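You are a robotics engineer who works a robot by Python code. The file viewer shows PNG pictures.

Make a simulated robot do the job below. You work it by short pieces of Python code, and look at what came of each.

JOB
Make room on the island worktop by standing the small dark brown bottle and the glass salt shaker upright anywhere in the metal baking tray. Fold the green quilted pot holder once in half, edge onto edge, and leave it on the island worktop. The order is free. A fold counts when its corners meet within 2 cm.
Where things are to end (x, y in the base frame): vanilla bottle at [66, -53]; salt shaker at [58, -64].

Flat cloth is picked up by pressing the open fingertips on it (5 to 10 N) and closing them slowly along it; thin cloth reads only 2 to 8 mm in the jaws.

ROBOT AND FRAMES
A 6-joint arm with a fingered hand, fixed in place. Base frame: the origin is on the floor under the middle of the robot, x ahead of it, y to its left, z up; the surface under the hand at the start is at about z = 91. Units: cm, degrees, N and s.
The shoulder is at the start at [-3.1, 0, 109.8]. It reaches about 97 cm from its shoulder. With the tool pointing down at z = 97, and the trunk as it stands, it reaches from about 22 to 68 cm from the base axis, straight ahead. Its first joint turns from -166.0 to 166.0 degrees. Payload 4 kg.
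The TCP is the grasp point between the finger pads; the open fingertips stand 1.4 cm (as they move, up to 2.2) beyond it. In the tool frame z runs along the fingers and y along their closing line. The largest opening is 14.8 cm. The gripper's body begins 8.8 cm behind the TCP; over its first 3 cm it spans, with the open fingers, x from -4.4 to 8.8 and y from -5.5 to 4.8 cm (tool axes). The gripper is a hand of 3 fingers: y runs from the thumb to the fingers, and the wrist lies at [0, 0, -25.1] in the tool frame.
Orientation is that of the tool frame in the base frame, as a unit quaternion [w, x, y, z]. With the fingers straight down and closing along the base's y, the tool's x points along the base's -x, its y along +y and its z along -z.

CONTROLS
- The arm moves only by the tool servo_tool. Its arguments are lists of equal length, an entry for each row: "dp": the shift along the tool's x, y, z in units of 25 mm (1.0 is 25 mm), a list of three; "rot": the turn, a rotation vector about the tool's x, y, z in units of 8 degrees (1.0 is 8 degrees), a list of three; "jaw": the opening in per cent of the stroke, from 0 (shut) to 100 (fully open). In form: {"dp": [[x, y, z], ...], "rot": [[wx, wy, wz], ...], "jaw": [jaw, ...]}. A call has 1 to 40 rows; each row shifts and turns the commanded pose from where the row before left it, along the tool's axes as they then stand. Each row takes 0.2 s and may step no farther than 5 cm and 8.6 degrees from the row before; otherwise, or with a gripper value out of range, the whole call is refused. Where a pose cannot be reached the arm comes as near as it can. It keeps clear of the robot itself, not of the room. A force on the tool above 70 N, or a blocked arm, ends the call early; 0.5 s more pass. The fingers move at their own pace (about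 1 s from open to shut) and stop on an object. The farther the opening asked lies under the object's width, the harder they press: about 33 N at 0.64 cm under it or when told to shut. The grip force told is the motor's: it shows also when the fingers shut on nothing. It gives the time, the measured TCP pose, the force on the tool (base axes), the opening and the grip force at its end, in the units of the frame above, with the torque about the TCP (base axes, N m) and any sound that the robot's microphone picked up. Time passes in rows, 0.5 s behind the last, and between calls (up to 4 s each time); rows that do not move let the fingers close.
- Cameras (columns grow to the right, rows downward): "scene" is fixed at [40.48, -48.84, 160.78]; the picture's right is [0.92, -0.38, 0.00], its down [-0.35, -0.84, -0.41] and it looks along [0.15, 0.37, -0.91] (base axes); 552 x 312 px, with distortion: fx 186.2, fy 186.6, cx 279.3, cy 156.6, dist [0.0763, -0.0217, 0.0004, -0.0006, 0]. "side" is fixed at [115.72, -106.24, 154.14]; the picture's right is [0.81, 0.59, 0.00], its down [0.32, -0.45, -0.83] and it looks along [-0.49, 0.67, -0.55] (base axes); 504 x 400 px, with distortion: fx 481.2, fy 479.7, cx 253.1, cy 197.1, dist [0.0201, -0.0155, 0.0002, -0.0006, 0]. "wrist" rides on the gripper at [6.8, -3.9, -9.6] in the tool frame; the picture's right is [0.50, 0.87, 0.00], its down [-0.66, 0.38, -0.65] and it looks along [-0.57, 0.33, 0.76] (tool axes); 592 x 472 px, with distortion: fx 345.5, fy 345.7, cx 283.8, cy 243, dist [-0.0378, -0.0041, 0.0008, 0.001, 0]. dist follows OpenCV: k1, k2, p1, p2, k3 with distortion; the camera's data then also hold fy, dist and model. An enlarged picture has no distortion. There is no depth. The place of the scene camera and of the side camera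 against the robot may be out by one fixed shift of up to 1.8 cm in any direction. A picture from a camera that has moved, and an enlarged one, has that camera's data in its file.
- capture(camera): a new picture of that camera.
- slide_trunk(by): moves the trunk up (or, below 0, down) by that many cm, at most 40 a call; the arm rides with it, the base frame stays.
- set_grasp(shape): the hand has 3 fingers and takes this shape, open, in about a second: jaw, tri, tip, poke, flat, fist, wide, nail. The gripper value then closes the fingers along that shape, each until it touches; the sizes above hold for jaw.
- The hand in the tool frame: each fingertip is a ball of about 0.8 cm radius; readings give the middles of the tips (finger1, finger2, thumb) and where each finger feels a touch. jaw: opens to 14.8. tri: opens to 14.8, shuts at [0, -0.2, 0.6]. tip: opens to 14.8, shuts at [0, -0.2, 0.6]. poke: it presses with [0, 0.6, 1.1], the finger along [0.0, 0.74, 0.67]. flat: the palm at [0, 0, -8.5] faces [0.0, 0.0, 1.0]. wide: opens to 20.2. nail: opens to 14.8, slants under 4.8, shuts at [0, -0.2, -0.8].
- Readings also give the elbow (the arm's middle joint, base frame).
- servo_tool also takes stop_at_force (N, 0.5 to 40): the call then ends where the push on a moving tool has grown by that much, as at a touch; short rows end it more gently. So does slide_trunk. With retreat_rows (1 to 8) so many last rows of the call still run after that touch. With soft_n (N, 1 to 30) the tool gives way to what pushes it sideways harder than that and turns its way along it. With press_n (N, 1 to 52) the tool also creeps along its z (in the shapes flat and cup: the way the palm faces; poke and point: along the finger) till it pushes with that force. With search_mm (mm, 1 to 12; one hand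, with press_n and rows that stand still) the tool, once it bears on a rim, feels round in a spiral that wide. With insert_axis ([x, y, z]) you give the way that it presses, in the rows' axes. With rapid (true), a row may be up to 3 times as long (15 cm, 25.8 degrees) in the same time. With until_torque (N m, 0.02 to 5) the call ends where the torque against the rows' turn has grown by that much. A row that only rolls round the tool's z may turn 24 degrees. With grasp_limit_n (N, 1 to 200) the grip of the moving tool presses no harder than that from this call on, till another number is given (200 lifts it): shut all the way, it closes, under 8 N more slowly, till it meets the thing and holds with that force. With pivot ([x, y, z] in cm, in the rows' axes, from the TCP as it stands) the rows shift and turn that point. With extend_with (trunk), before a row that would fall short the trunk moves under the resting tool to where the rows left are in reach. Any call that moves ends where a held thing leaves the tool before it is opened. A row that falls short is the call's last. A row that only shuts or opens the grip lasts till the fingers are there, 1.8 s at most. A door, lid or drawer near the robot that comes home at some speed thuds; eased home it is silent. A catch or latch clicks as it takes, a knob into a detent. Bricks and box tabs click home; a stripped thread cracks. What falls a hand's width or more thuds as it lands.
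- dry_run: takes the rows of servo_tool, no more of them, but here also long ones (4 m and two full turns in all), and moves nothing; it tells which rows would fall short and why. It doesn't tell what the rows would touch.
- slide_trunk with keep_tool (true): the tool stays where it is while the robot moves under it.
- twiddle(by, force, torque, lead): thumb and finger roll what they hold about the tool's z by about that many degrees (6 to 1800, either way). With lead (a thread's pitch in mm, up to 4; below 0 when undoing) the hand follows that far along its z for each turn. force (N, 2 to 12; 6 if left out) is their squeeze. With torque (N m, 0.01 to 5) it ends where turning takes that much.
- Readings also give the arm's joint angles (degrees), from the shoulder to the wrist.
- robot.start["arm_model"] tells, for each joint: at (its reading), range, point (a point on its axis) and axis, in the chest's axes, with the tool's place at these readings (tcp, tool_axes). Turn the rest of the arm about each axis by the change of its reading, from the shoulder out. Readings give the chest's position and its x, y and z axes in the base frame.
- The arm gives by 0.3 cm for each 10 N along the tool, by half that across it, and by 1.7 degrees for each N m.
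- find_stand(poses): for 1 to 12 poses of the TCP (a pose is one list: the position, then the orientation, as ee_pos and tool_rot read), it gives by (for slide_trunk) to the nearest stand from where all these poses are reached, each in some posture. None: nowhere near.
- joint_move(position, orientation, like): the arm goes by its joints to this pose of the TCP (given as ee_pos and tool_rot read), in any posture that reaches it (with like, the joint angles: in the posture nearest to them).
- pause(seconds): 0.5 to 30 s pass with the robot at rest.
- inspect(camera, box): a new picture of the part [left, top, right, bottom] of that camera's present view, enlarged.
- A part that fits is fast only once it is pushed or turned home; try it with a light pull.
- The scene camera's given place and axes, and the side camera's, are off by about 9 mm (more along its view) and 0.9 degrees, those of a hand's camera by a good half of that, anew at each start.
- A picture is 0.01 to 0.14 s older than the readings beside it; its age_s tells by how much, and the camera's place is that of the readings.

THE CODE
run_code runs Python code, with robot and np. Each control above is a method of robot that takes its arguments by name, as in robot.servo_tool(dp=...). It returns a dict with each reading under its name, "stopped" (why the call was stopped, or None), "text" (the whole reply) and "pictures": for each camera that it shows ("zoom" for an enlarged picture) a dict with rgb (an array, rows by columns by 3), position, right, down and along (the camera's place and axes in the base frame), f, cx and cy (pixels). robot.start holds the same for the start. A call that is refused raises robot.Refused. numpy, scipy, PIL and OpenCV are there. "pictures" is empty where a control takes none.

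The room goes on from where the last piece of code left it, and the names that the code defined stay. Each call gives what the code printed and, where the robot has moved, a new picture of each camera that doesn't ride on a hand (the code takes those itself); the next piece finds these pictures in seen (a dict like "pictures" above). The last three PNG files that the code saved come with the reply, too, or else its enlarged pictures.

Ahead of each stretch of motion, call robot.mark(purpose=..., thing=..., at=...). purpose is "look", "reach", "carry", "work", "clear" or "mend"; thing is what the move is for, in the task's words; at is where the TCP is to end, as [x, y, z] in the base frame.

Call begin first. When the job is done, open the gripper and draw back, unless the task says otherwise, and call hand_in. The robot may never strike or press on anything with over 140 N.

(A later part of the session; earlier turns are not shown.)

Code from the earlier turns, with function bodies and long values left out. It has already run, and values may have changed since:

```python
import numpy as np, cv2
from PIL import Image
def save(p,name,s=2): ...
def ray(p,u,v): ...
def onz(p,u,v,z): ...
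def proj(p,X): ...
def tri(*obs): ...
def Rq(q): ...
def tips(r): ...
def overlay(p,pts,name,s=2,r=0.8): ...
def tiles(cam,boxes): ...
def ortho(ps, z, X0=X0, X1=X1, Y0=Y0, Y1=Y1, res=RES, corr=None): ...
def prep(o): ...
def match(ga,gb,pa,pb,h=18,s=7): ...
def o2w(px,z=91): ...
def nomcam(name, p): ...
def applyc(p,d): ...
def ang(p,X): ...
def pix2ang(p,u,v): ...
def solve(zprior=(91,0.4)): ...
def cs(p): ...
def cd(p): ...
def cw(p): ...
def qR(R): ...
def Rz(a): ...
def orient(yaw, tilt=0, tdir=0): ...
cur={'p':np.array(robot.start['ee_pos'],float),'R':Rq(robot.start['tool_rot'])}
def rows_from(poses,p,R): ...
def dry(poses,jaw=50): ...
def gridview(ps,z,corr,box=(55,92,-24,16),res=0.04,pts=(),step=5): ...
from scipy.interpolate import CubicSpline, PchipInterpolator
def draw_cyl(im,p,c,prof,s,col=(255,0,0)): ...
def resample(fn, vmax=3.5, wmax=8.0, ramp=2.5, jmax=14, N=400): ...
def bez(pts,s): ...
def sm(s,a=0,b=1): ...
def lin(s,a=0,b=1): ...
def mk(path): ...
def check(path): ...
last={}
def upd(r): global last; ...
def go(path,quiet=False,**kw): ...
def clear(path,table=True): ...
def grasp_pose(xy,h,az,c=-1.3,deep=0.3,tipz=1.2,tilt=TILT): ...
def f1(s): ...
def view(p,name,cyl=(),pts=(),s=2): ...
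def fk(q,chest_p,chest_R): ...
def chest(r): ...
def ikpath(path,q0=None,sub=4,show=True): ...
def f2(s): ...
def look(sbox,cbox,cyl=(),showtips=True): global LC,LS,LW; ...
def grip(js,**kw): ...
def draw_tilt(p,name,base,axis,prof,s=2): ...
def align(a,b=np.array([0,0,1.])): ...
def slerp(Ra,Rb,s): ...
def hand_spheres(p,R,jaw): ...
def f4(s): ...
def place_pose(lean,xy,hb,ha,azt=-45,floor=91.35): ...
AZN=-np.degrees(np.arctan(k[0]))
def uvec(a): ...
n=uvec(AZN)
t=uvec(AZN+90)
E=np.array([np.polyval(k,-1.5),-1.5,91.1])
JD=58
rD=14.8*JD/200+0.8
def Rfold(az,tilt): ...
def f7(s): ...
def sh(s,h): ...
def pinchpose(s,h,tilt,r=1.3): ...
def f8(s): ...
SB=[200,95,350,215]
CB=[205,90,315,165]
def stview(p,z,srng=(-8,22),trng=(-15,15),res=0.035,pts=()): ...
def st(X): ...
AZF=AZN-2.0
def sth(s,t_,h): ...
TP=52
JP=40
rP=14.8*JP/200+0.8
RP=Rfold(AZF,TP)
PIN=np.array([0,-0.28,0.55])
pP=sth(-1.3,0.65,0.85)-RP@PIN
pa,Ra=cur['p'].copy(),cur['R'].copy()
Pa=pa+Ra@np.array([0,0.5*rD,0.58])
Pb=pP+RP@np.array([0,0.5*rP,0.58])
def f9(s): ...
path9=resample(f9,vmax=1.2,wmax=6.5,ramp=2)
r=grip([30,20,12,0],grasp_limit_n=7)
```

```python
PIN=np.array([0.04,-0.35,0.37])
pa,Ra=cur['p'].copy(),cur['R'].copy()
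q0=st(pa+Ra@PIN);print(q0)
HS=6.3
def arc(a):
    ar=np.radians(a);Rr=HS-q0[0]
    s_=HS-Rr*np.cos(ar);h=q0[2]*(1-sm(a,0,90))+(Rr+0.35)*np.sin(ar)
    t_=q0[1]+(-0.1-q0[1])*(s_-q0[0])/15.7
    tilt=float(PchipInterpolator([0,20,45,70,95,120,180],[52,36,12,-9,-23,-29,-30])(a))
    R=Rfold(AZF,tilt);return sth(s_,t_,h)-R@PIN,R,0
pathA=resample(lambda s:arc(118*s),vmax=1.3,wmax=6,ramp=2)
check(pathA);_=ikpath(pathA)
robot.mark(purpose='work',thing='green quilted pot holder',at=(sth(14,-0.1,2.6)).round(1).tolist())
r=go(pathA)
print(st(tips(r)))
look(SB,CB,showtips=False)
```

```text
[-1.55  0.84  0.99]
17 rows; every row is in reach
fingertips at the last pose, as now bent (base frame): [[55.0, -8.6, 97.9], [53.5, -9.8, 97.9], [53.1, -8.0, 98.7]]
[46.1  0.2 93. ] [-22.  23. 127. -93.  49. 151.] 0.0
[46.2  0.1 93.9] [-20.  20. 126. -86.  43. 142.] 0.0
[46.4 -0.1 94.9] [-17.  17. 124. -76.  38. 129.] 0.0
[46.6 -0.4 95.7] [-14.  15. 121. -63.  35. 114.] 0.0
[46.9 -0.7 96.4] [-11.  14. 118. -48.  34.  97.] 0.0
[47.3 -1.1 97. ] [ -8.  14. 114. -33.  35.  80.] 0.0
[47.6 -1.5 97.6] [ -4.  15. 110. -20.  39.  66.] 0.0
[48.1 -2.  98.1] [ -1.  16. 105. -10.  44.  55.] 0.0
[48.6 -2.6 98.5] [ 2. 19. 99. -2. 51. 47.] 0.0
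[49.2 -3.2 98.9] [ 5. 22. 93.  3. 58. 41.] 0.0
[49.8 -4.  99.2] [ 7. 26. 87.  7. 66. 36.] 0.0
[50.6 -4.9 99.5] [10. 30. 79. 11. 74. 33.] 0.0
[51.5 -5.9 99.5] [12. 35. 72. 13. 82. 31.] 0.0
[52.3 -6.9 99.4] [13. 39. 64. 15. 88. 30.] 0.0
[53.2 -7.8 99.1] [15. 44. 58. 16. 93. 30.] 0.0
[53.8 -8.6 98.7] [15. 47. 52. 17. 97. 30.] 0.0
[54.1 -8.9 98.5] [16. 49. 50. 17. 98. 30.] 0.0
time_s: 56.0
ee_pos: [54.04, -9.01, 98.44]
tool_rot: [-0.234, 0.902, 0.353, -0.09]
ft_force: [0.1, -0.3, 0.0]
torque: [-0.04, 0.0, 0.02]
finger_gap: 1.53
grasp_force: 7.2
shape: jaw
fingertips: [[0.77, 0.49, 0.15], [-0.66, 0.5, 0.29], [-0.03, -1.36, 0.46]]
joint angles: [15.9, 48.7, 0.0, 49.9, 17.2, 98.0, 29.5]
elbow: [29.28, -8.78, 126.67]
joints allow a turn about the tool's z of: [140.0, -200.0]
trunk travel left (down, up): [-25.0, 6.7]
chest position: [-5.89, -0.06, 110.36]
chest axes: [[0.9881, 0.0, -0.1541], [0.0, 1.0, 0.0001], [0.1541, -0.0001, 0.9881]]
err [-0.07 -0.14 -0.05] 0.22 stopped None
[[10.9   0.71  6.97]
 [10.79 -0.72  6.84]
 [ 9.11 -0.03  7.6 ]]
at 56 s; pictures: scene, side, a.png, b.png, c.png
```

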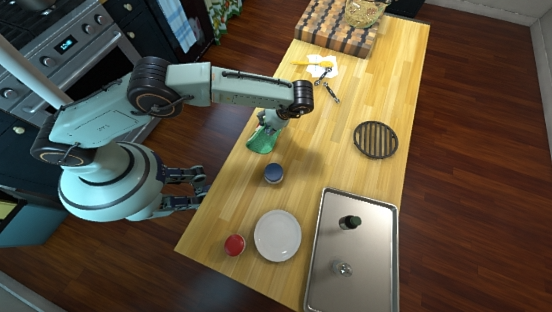

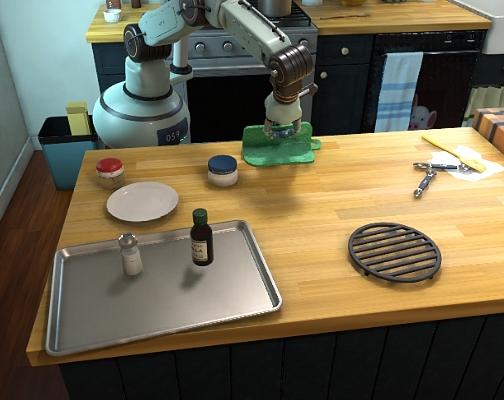

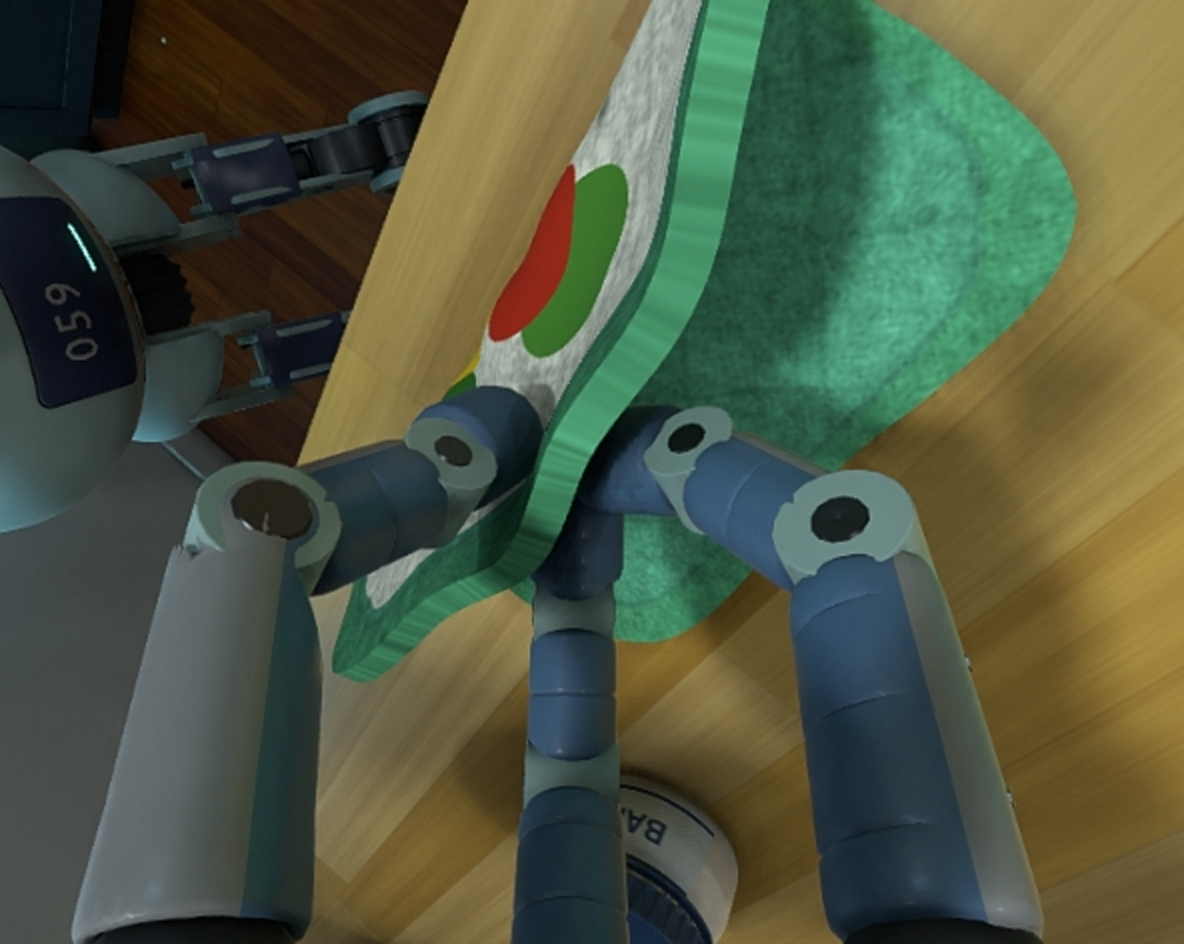

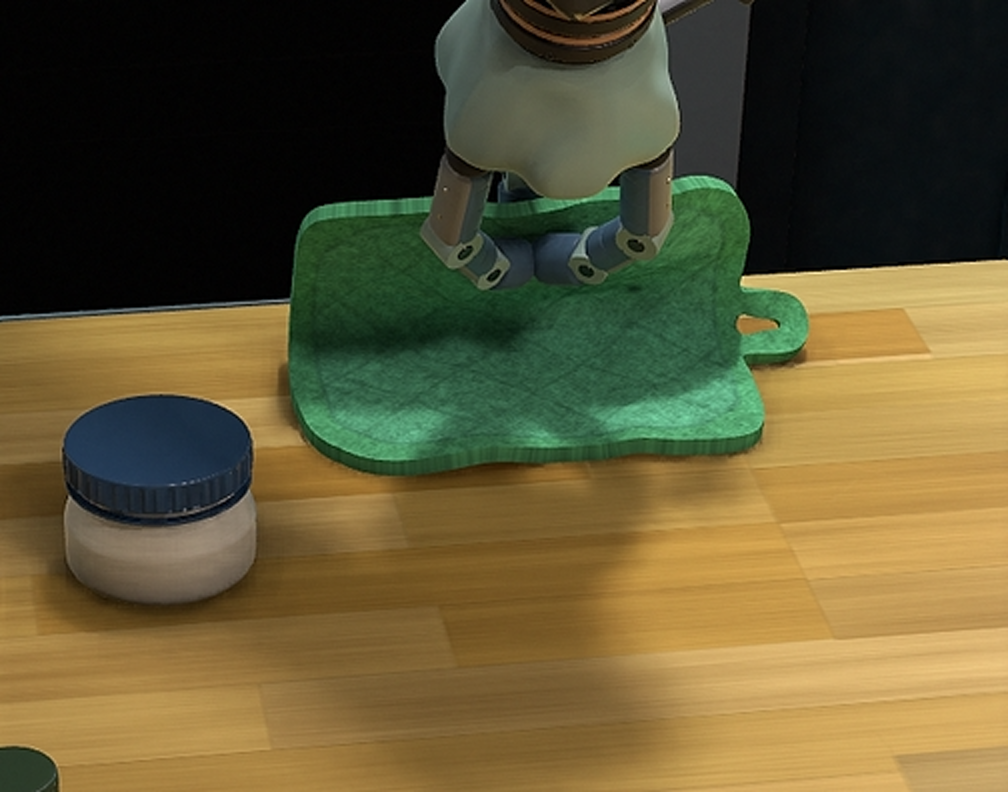

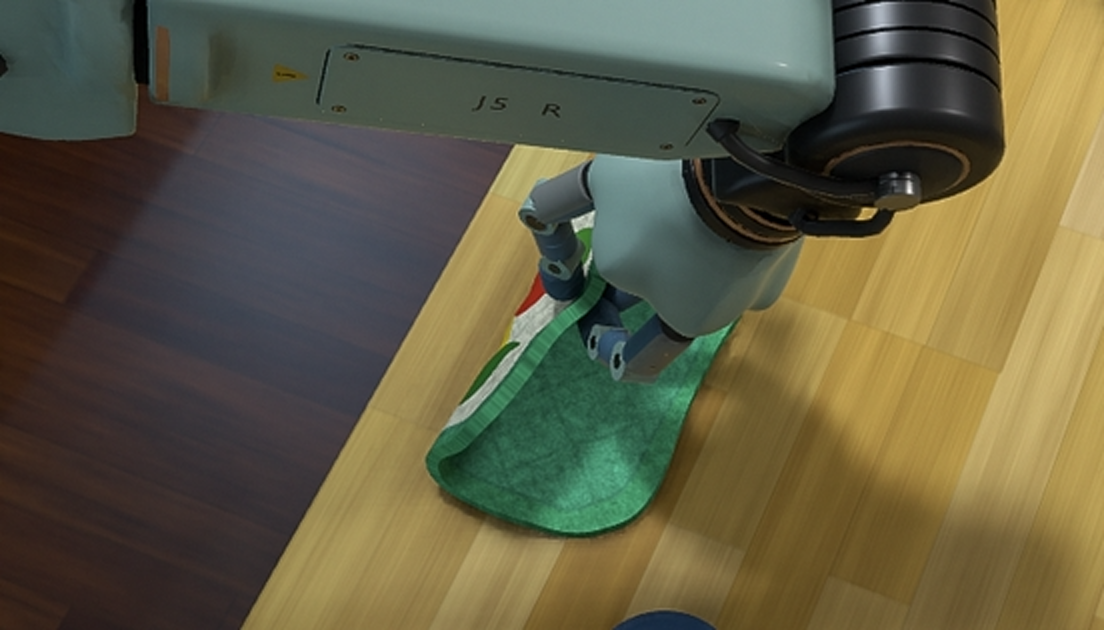

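```python
pa,Ra=cur['p'].copy(),cur['R'].copy()
PIN=np.array([0.0,-0.43,0.35])
q1=st(pa+Ra@PIN);print(q1)
RF=Rfold(AZF,-32)
def f10(s):
    q=bez([q1,q1+[2.4,0,-1.0],[13.9,-0.15,5.0],[14.1,-0.15,2.8]],s);R=slerp(Ra,RF,s)
    return sth(*q)-R@PIN,R,0
pathB=resample(f10,vmax=0.9,ramp=2)
check(pathB);_=ikpath(pathB)
r=go(pathB)
print(st(tips(r)))
look([220,105,340,200],CB,showtips=False)
```

```text
[ 9.97 -0.03  7.24]
9 rows; every row is in reach
fingertips at the last pose, as now bent (base frame): [[57.5, -11.8, 93.5], [56.5, -12.6, 93.5], [55.8, -11.0, 94.3]]
[54.2 -9.2 98.3] [16. 49. 49. 17. 98. 29.] 0.0
[54.7 -9.7 98. ] [ 16.  51.  46.  17. 100.  30.] 0.0
[ 55.2 -10.2  97.6] [ 17.  54.  42.  17. 102.  30.] 0.0
[ 55.7 -10.8  97.1] [ 17.  56.  38.  18. 104.  30.] 0.0
[ 56.1 -11.2  96.5] [ 17.  59.  33.  18. 106.  30.] 0.0
[ 56.5 -11.6  95.8] [ 18.  62.  28.  18. 108.  31.] 0.0
[ 56.7 -11.9  95. ] [ 18.  66.  23.  19. 111.  31.] 0.0
[ 56.8 -12.   94.3] [ 18.  68.  19.  19. 112.  32.] 0.0
[ 56.9 -12.   94. ] [ 18.  69.  17.  19. 113.  32.] 0.0
time_s: 58.2
ee_pos: [56.67, -12.09, 94.1]
tool_rot: [-0.254, 0.896, 0.351, -0.099]
ft_force: [0.4, -0.2, 0.3]
torque: [0.01, -0.03, 0.01]
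finger_gap: 1.53
grasp_force: 7.1
shape: jaw
fingertips: [[0.77, 0.49, 0.15], [-0.5, 0.52, 0.22], [-0.03, -1.36, 0.46]]
joint angles: [17.9, 68.6, 0.0, 18.0, 18.8, 112.5, 31.8]
elbow: [32.73, -11.03, 114.54]
joints allow a turn about the tool's z of: [140.0, -200.0]
trunk travel left (down, up): [-25.0, 6.7]
chest position: [-5.93, -0.04, 110.36]
chest axes: [[0.9881, 0.0, -0.1537], [0.0, 1.0, -0.0001], [0.1537, 0.0001, 0.9881]]
err [-0.19 -0.06  0.13] 0.37 stopped None
[[14.92  0.41  2.62]
 [14.87 -0.86  2.54]
 [13.16 -0.33  3.32]]
at 58 s; pictures: scene, side, a.png, b.png, c.png
```

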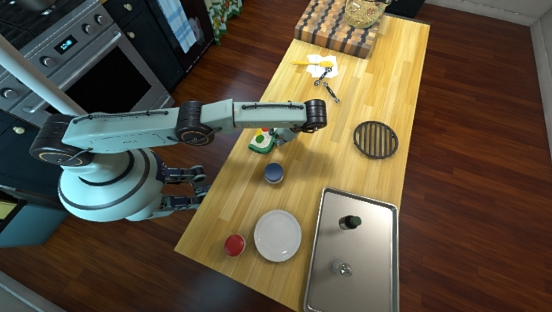

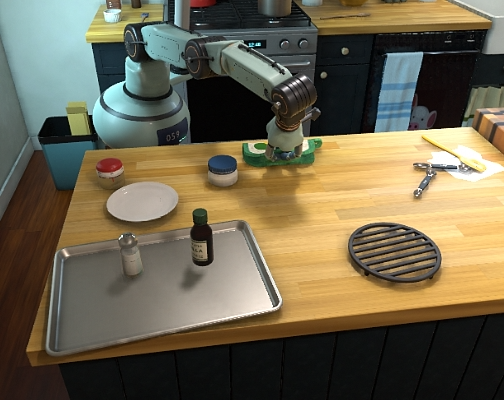

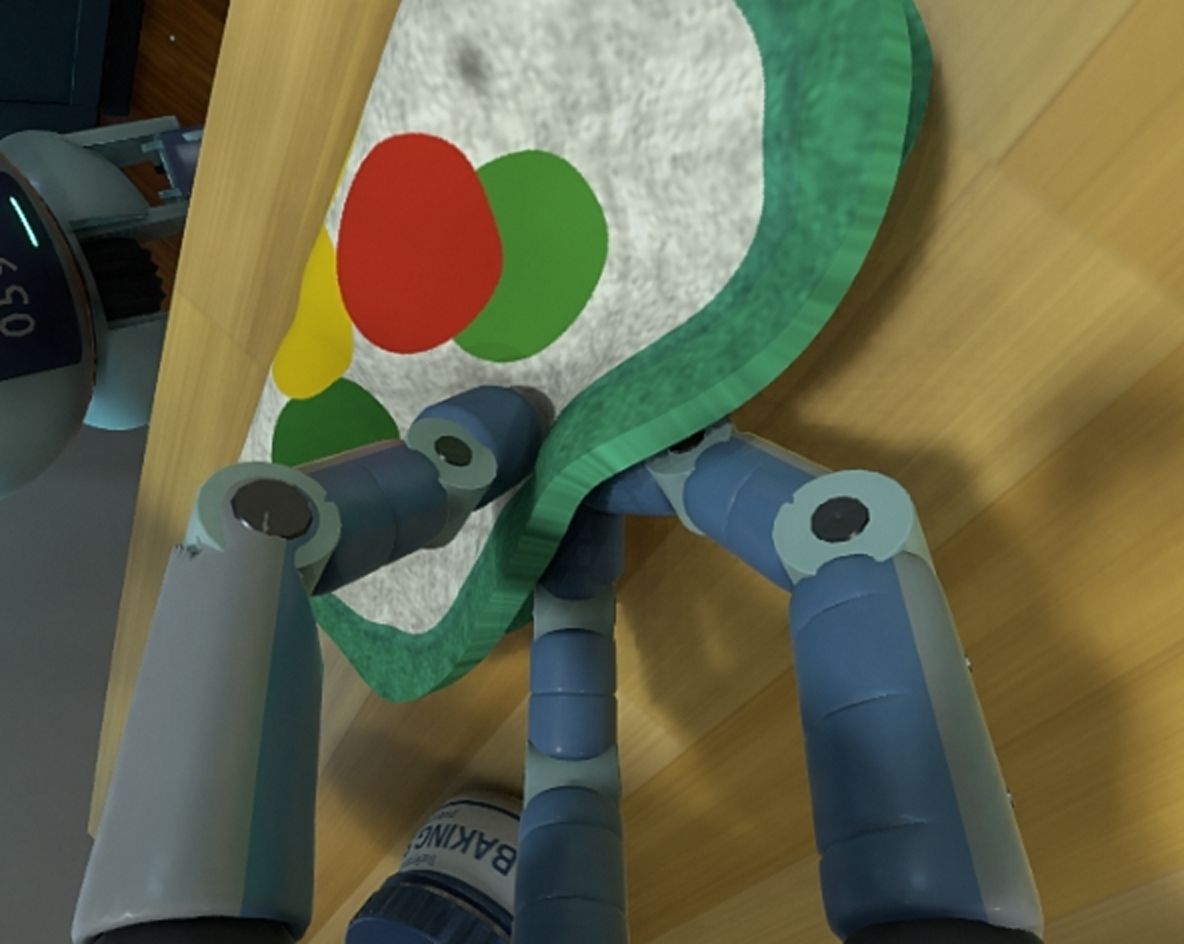

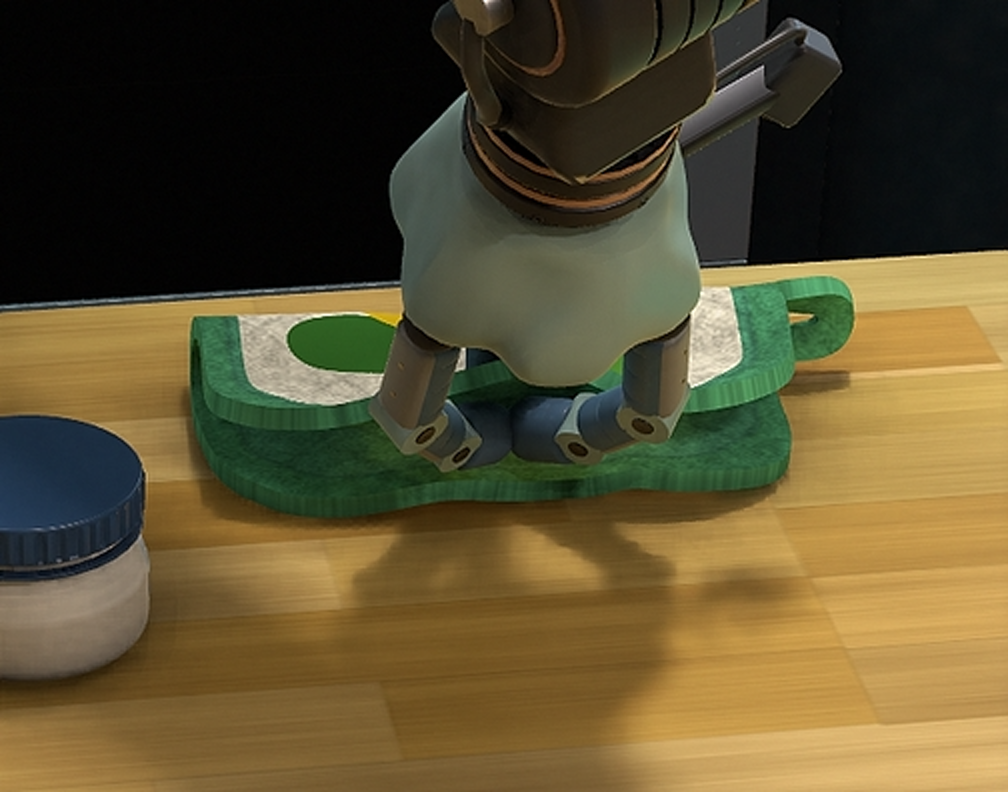

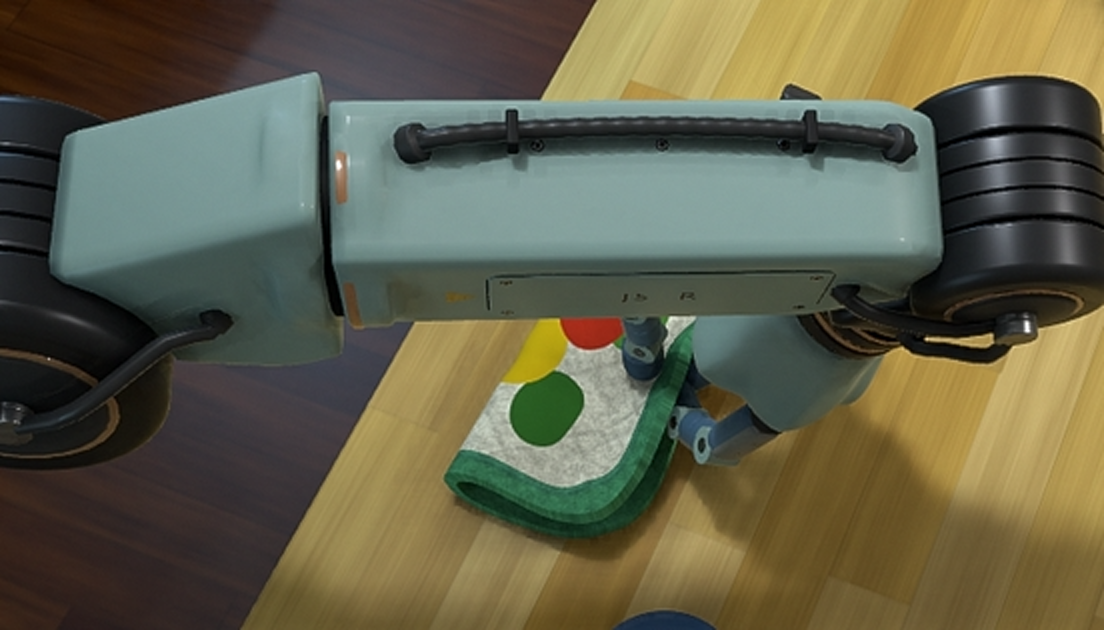

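```python
X,e=tri((LC,585/2,484/2),(LS,275/2,397/2),(LW,425/2,633/2));print('white corner R',st(X),e)
X,e=tri((LC,546/2,408/2),(LS,345/2,343/2));print('green dot',st(X),e)
X,e=tri((LW,750/2,255/2),(LS,742/2,360/2));print('white corner L',st(X),e)
X,e=tri((LC,457/2,450/2),(LS,193/2,320/2));print('loop R',st(X),e)
a=stview(LC,92.0,(2,20),(-13,14),0.03);b=stview(LC,94.3,(2,20),(-13,14),0.03);Image.fromarray(np.vstack([a,b])).save('a.png')
a=stview(LS,92.0,(2,20),(-13,14),0.03);b=stview(LS,94.3,(2,20),(-13,14),0.03);Image.fromarray(np.vstack([a,b])).save('b.png')
a=stview(LW,92.0,(2,20),(-13,14),0.03);b=stview(LW,94.3,(2,20),(-13,14),0.03);Image.fromarray(np.vstack([a,b])).save('c.png')
```

```text
white corner R [13.06 -7.23  2.8 ] [0.3, 0.31, 0.56]
green dot [ 9.42 -4.43  2.98] [0.11, 0.11]
white corner L [15.28  6.12  4.96] [0.84, 0.84]
loop R [ 6.49 -8.58  2.82] [0.56, 0.56]
at 58 s; pictures: a.png, b.png, c.png
```

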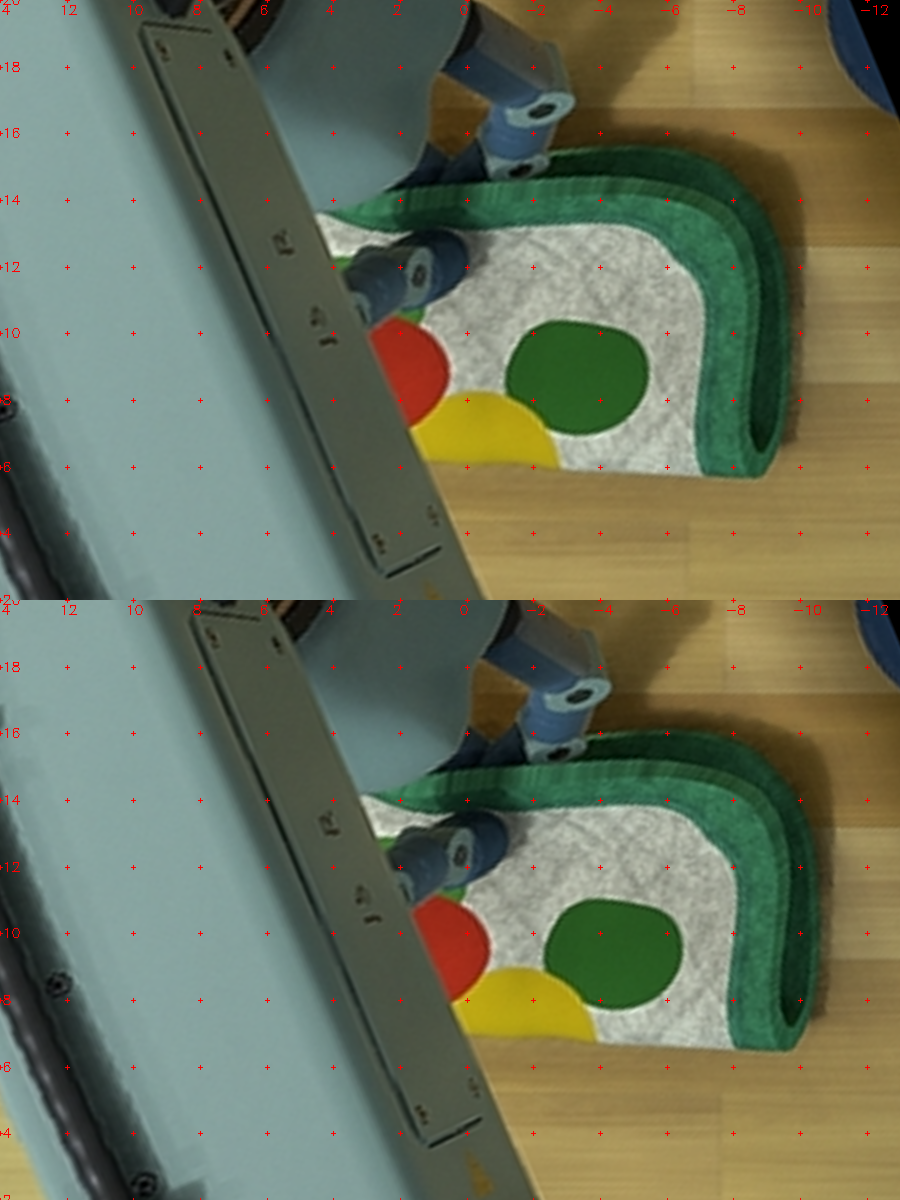

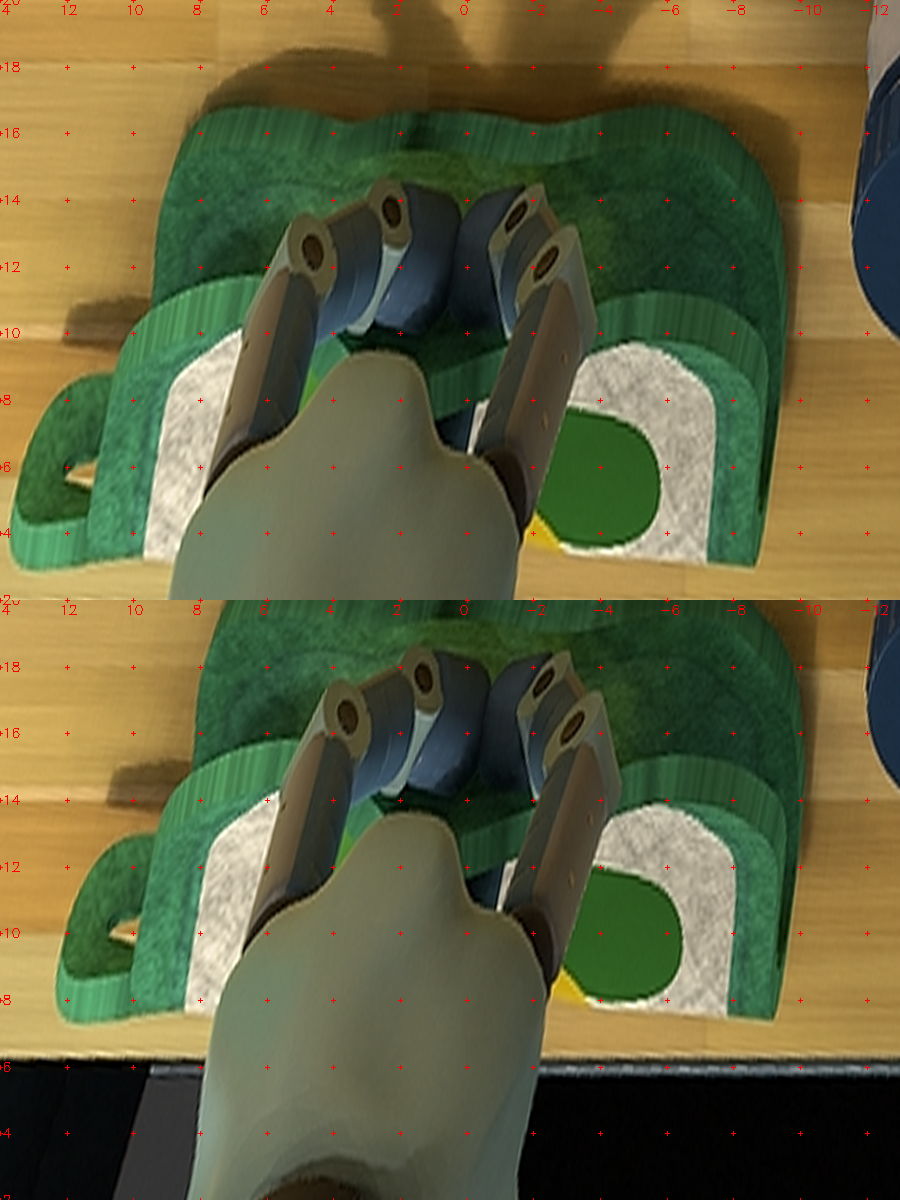

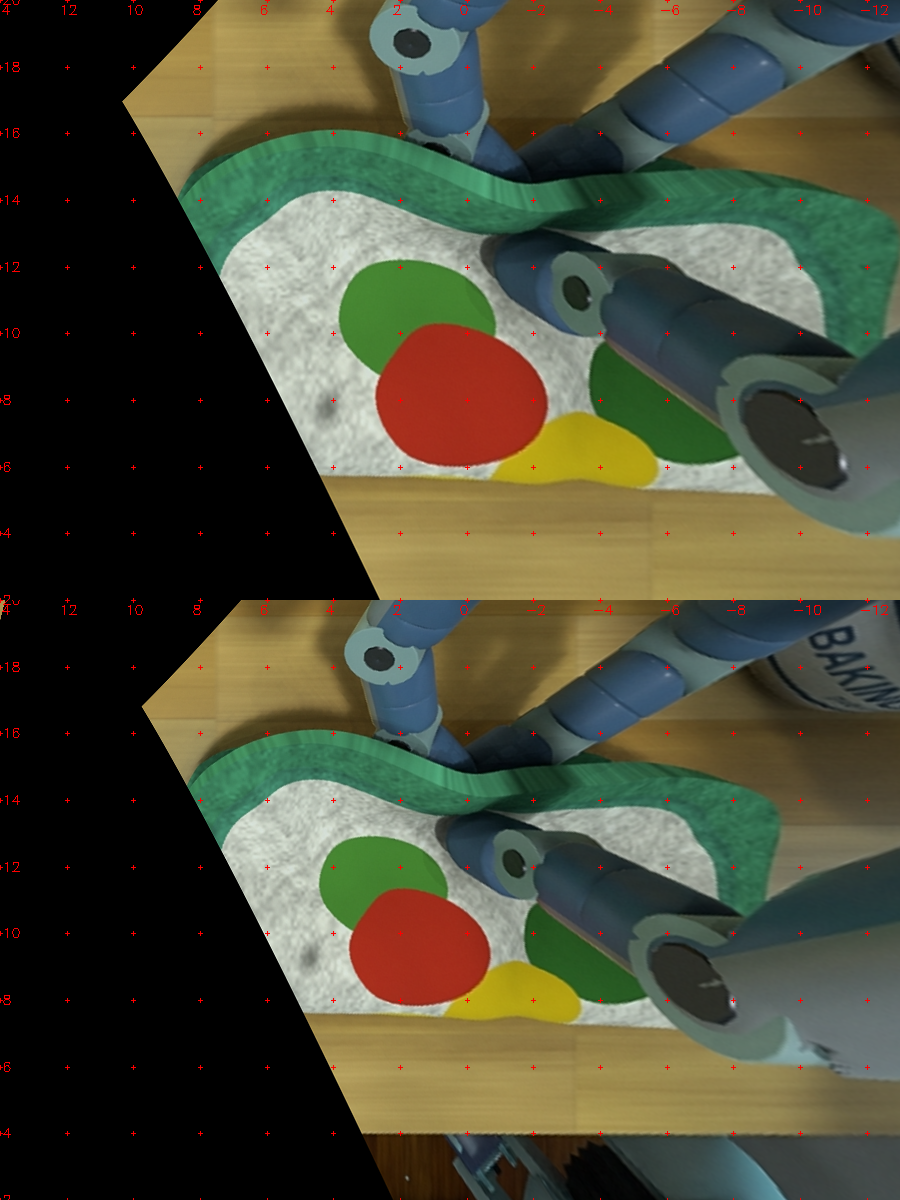

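```python
pa,Ra=cur['p'].copy(),cur['R'].copy()
CT=np.array([0,0,0.5]);c0=st(pa+Ra@CT);print(c0)
RG=Rfold(AZF,-18)
def f11(s):
    R=slerp(Ra,RG,s);q=c0+(np.array([16.5,c0[1],2.9])-c0)*s
    return sth(*q)-R@CT,R,20+5*s
pathC=[(pa,Ra,14),(pa,Ra,20)]+resample(f11,vmax=0.7,wmax=4,ramp=2)
check(pathC)
robot.mark(purpose='clear',thing='green quilted pot holder',at=pathC[-1][0].round(1).tolist())
r=go(pathC)
print(st(tips(r)))
look([220,105,340,200],CB,showtips=False)
```

```text
[14.3  -0.34  2.57]
8 rows; every row is in reach
fingertips at the last pose, as now bent (base frame): [[59.1, -13.4, 94.0], [58.2, -14.2, 94.0], [57.3, -12.4, 94.3]]
time_s: 60.9
ee_pos: [58.38, -13.64, 94.33]
tool_rot: [-0.146, 0.92, 0.358, -0.059]
ft_force: [0.1, -0.1, -0.4]
torque: [0.01, -0.01, 0.01]
finger_gap: 3.67
grasp_force: 0.0
shape: jaw
fingertips: [[2.23, 1.27, 0.66], [-2.15, 1.37, 0.64], [0.01, -2.61, 0.59]]
joint angles: [16.6, 54.4, 0.0, 42.1, 11.5, 90.9, 29.3]
elbow: [30.26, -9.3, 123.51]
joints allow a turn about the tool's z of: [140.0, -200.0]
trunk travel left (down, up): [-25.0, 6.7]
chest position: [-5.89, -0.06, 110.36]
chest axes: [[0.9881, 0.0, -0.1541], [0.0, 1.0, 0.0001], [0.1541, -0.0001, 0.9881]]
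err [ 0.23 -0.06 -0.15] 0.31 stopped None
[[17.95  1.96  2.2 ]
 [17.88 -2.42  2.2 ]
 [14.2  -0.11  3.48]]
at 61 s; pictures: scene, side, a.png, b.png, c.png
```

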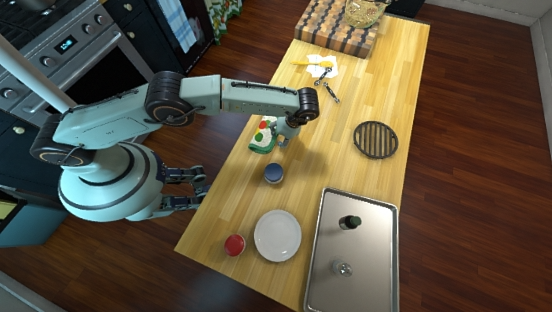

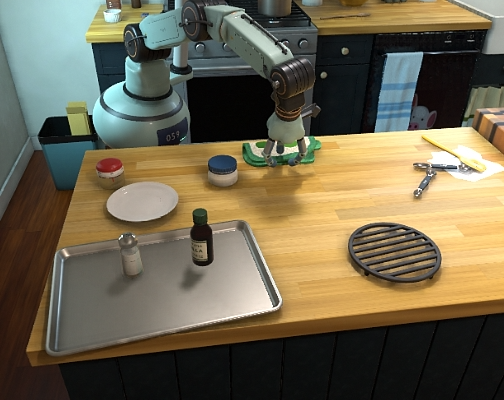

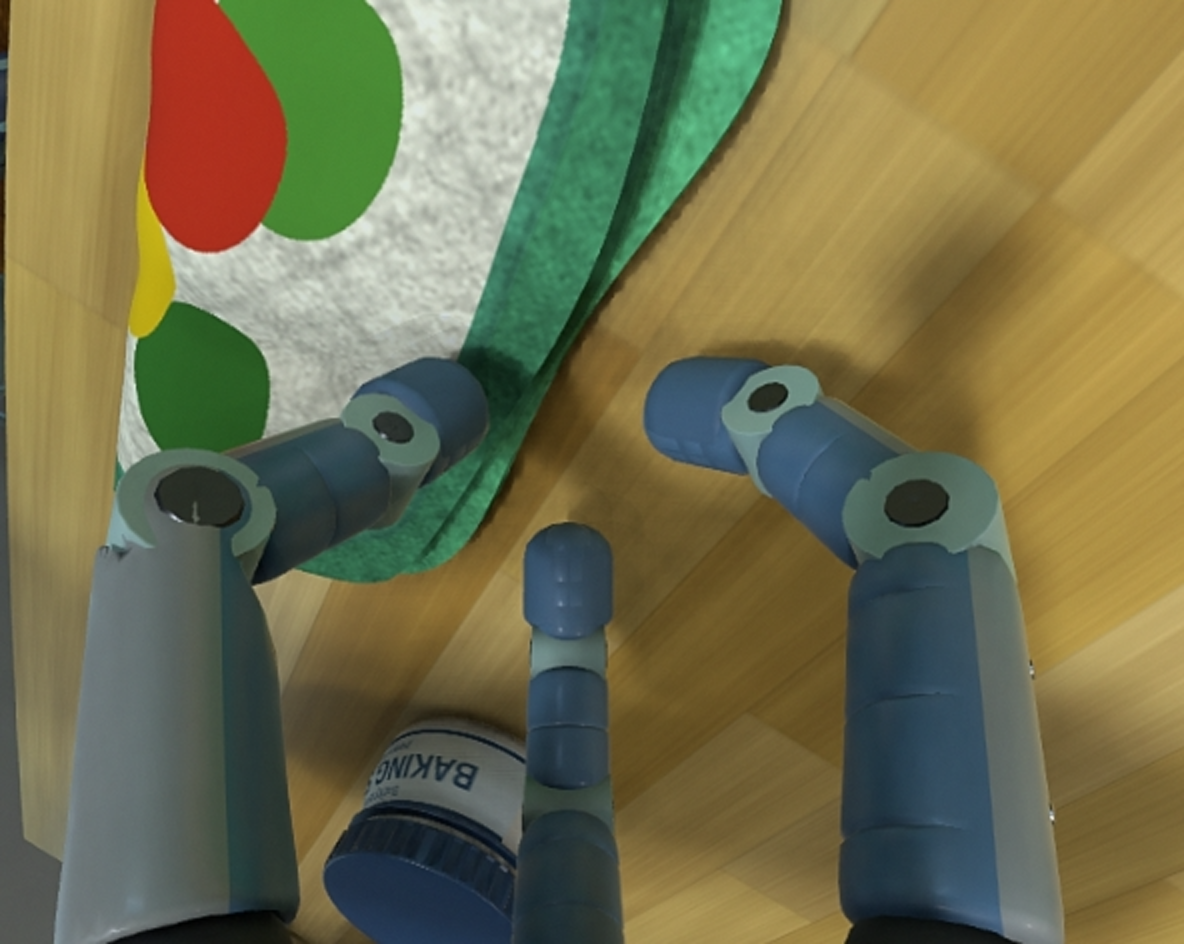

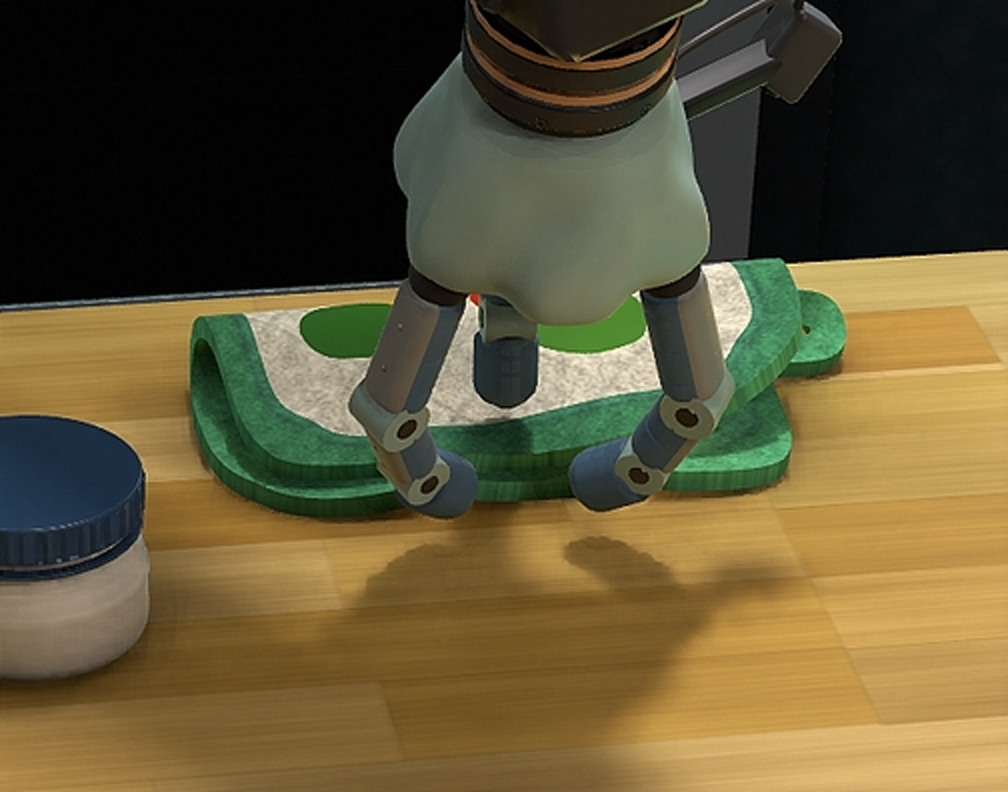

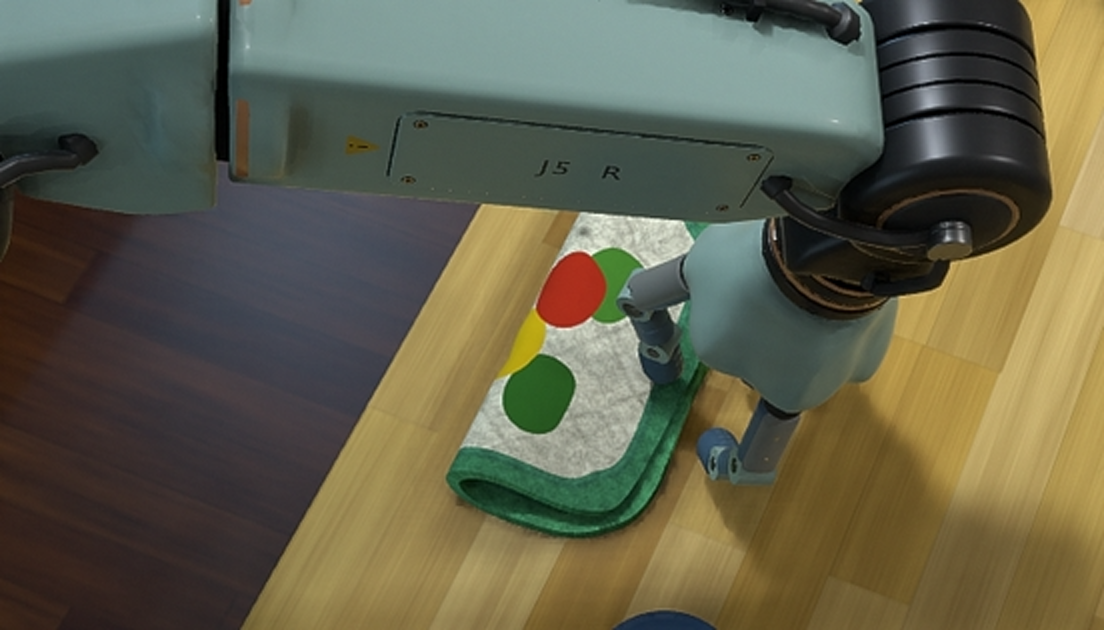

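```python
ZL=cd(robot.inspect(camera='side',box=[280,125,335,170])['pictures']['zoom'])
ZR=cd(robot.inspect(camera='side',box=[232,130,287,175])['pictures']['zoom'])
view(ZL,'a.png');view(ZR,'b.png')
a=stview(LC,92.0,(2,20),(-13,14),0.03);b=stview(LW,92.6,(2,20),(-13,14),0.03);Image.fromarray(np.vstack([a,b])).save('c.png')
```

```text
at 61 s; pictures: a.png, b.png, c.png
```

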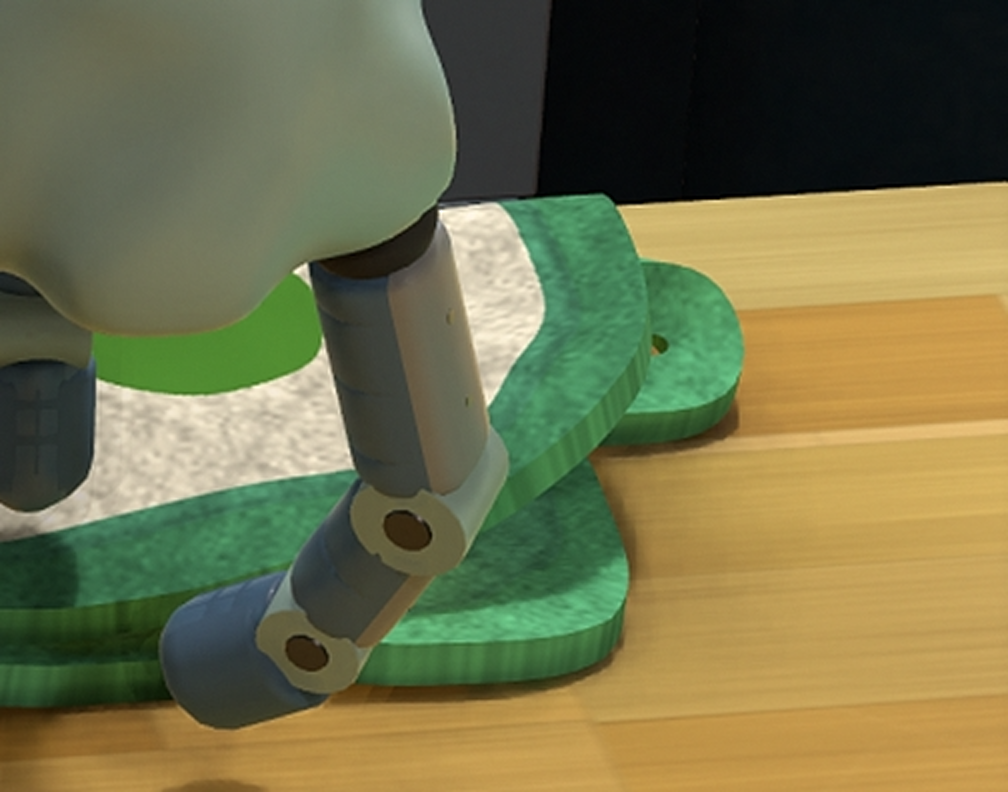

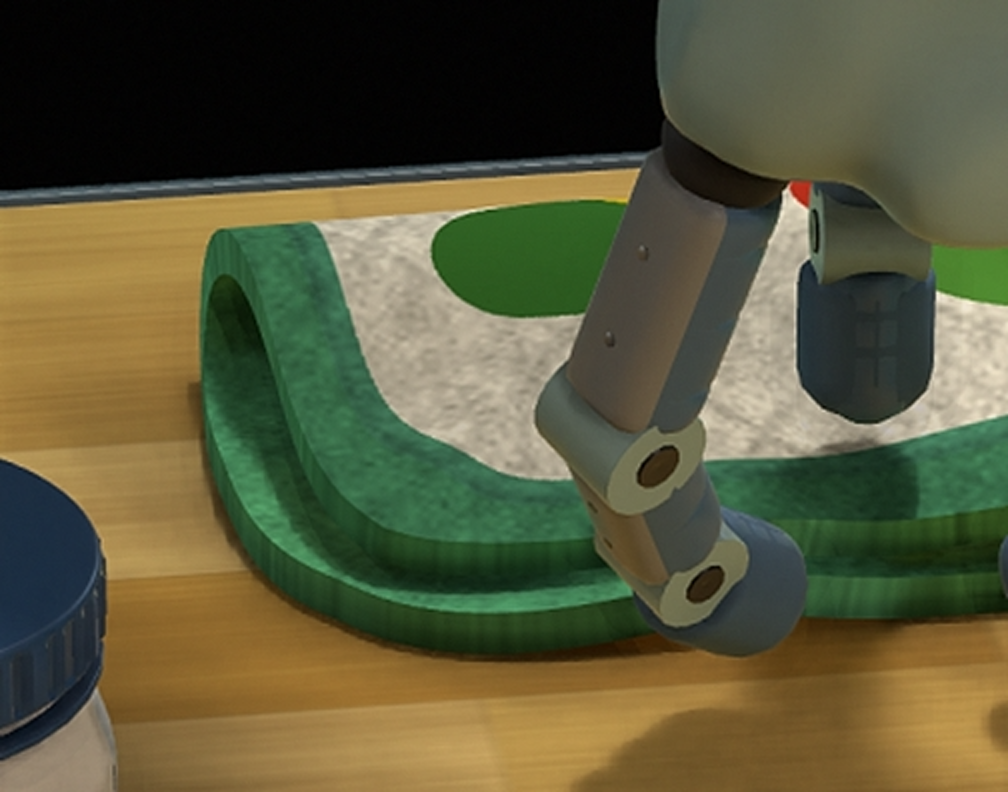

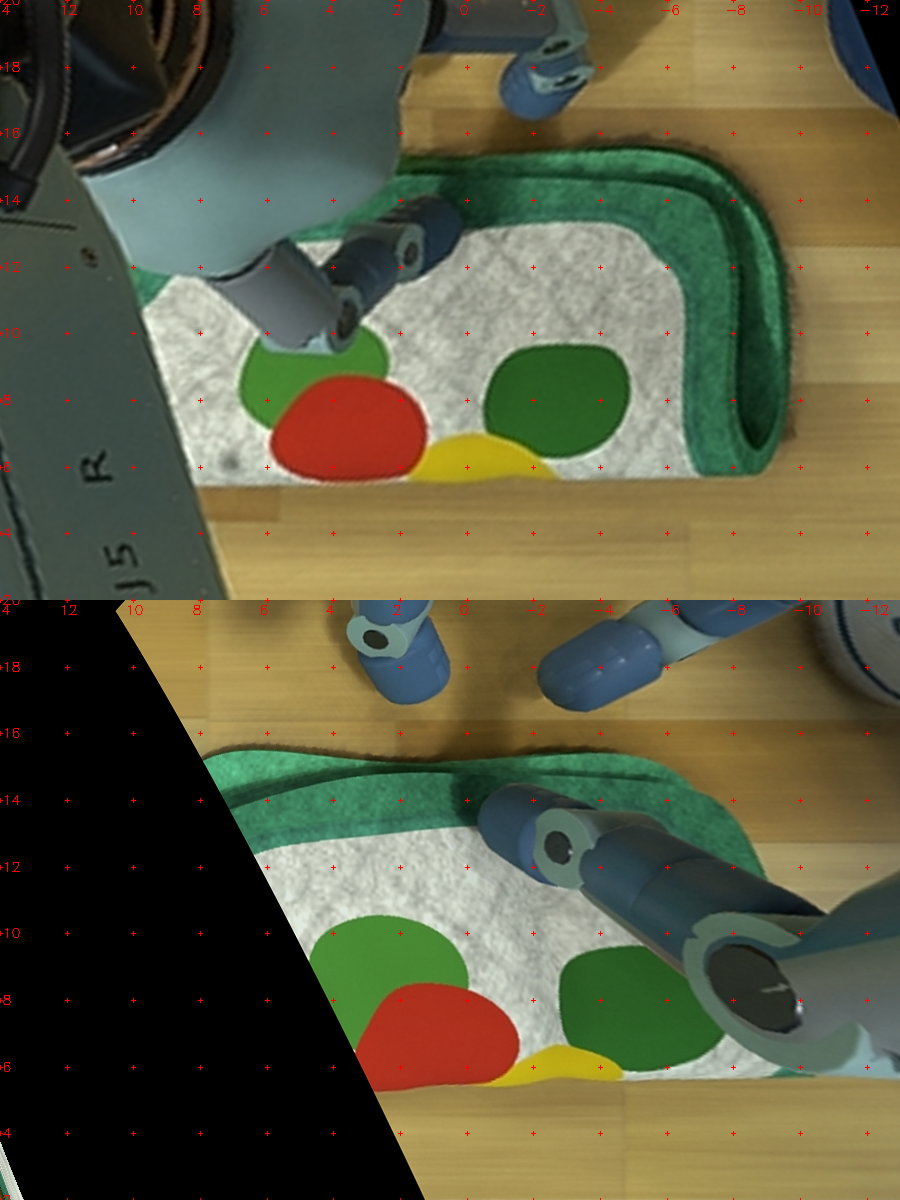

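```python
pa,Ra=cur['p'].copy(),cur['R'].copy()
JR=32;rR=14.8*JR/200+0.8
RH=Rfold(AZF,0)
pH=sth(8.6,4.9,5.9)-RH@np.array([0,0.5*rR,0.6])
def f12(s): return bez([pa,pa+[0,0,3.5],pH+(pa-pH)*[0.35,0.35,0]+[0,0,1.5],pH],s),slerp(Ra,RH,sm(s)),25+(JR-25)*s
pathD=resample(f12,vmax=2,wmax=5,ramp=2)
for p,R,j in pathD:
    r_=14.8*j/200+0.8;print(st(p+R@np.array([0,0.5*r_,0.58])),st(p+R@np.array([0,-r_,0.58])))
check(pathD)
robot.mark(purpose='mend',thing='green quilted pot holder',at=pH.round(1).tolist())
r=go(pathD)
print(st(tips(r)))
look([230,110,335,190],[220,100,300,160],showtips=False)
```

```text
[17.89 -0.24  2.87] [14.07 -0.09  4.11]
[17.3   0.11  4.16] [13.33  0.26  5.31]
[16.12  0.78  5.21] [11.98  0.93  6.15]
[14.75  1.54  5.88] [10.46  1.7   6.59]
[13.31  2.33  6.28] [8.89 2.49 6.76]
[11.83  3.15  6.45] [7.3  3.31 6.72]
[10.34  3.96  6.39] [5.72 4.12 6.49]
[9.1  4.63 6.11] [4.39 4.8  6.12]
[8.6  4.9  5.92] [3.85 5.07 5.92]
9 rows; every row is in reach
fingertips at the last pose, as now bent (base frame): [[57.5, -2.3, 97.0], [54.3, -5.3, 97.0], [53.3, -1.0, 97.0]]
time_s: 63.4
ee_pos: [55.0, -2.77, 97.63]
tool_rot: [-0.003, 0.932, 0.362, 0.001]
ft_force: [-1.0, 0.2, 0.4]
torque: [-0.01, 0.0, -0.02]
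finger_gap: 4.61
grasp_force: 0.0
shape: jaw
fingertips: [[2.74, 1.45, 0.61], [-2.69, 1.64, 0.63], [0.04, -3.08, 0.65]]
joint angles: [3.1, 29.8, 0.0, 81.3, 0.9, 60.1, 44.0]
elbow: [23.23, -1.59, 136.45]
joints allow a turn about the tool's z of: [120.0, -210.0]
trunk travel left (down, up): [-25.0, 6.7]
chest position: [-5.91, -0.05, 110.36]
chest axes: [[0.9881, 0.0, -0.1539], [0.0, 1.0, 0.0], [0.1539, 0.0, 0.9881]]
err [-0.13  0.23  0.03] 0.45 stopped None
[[8.31 7.7  5.92]
 [8.29 2.27 5.88]
 [3.68 5.19 5.9 ]]
at 63 s; pictures: scene, side, a.png, b.png, c.png
```

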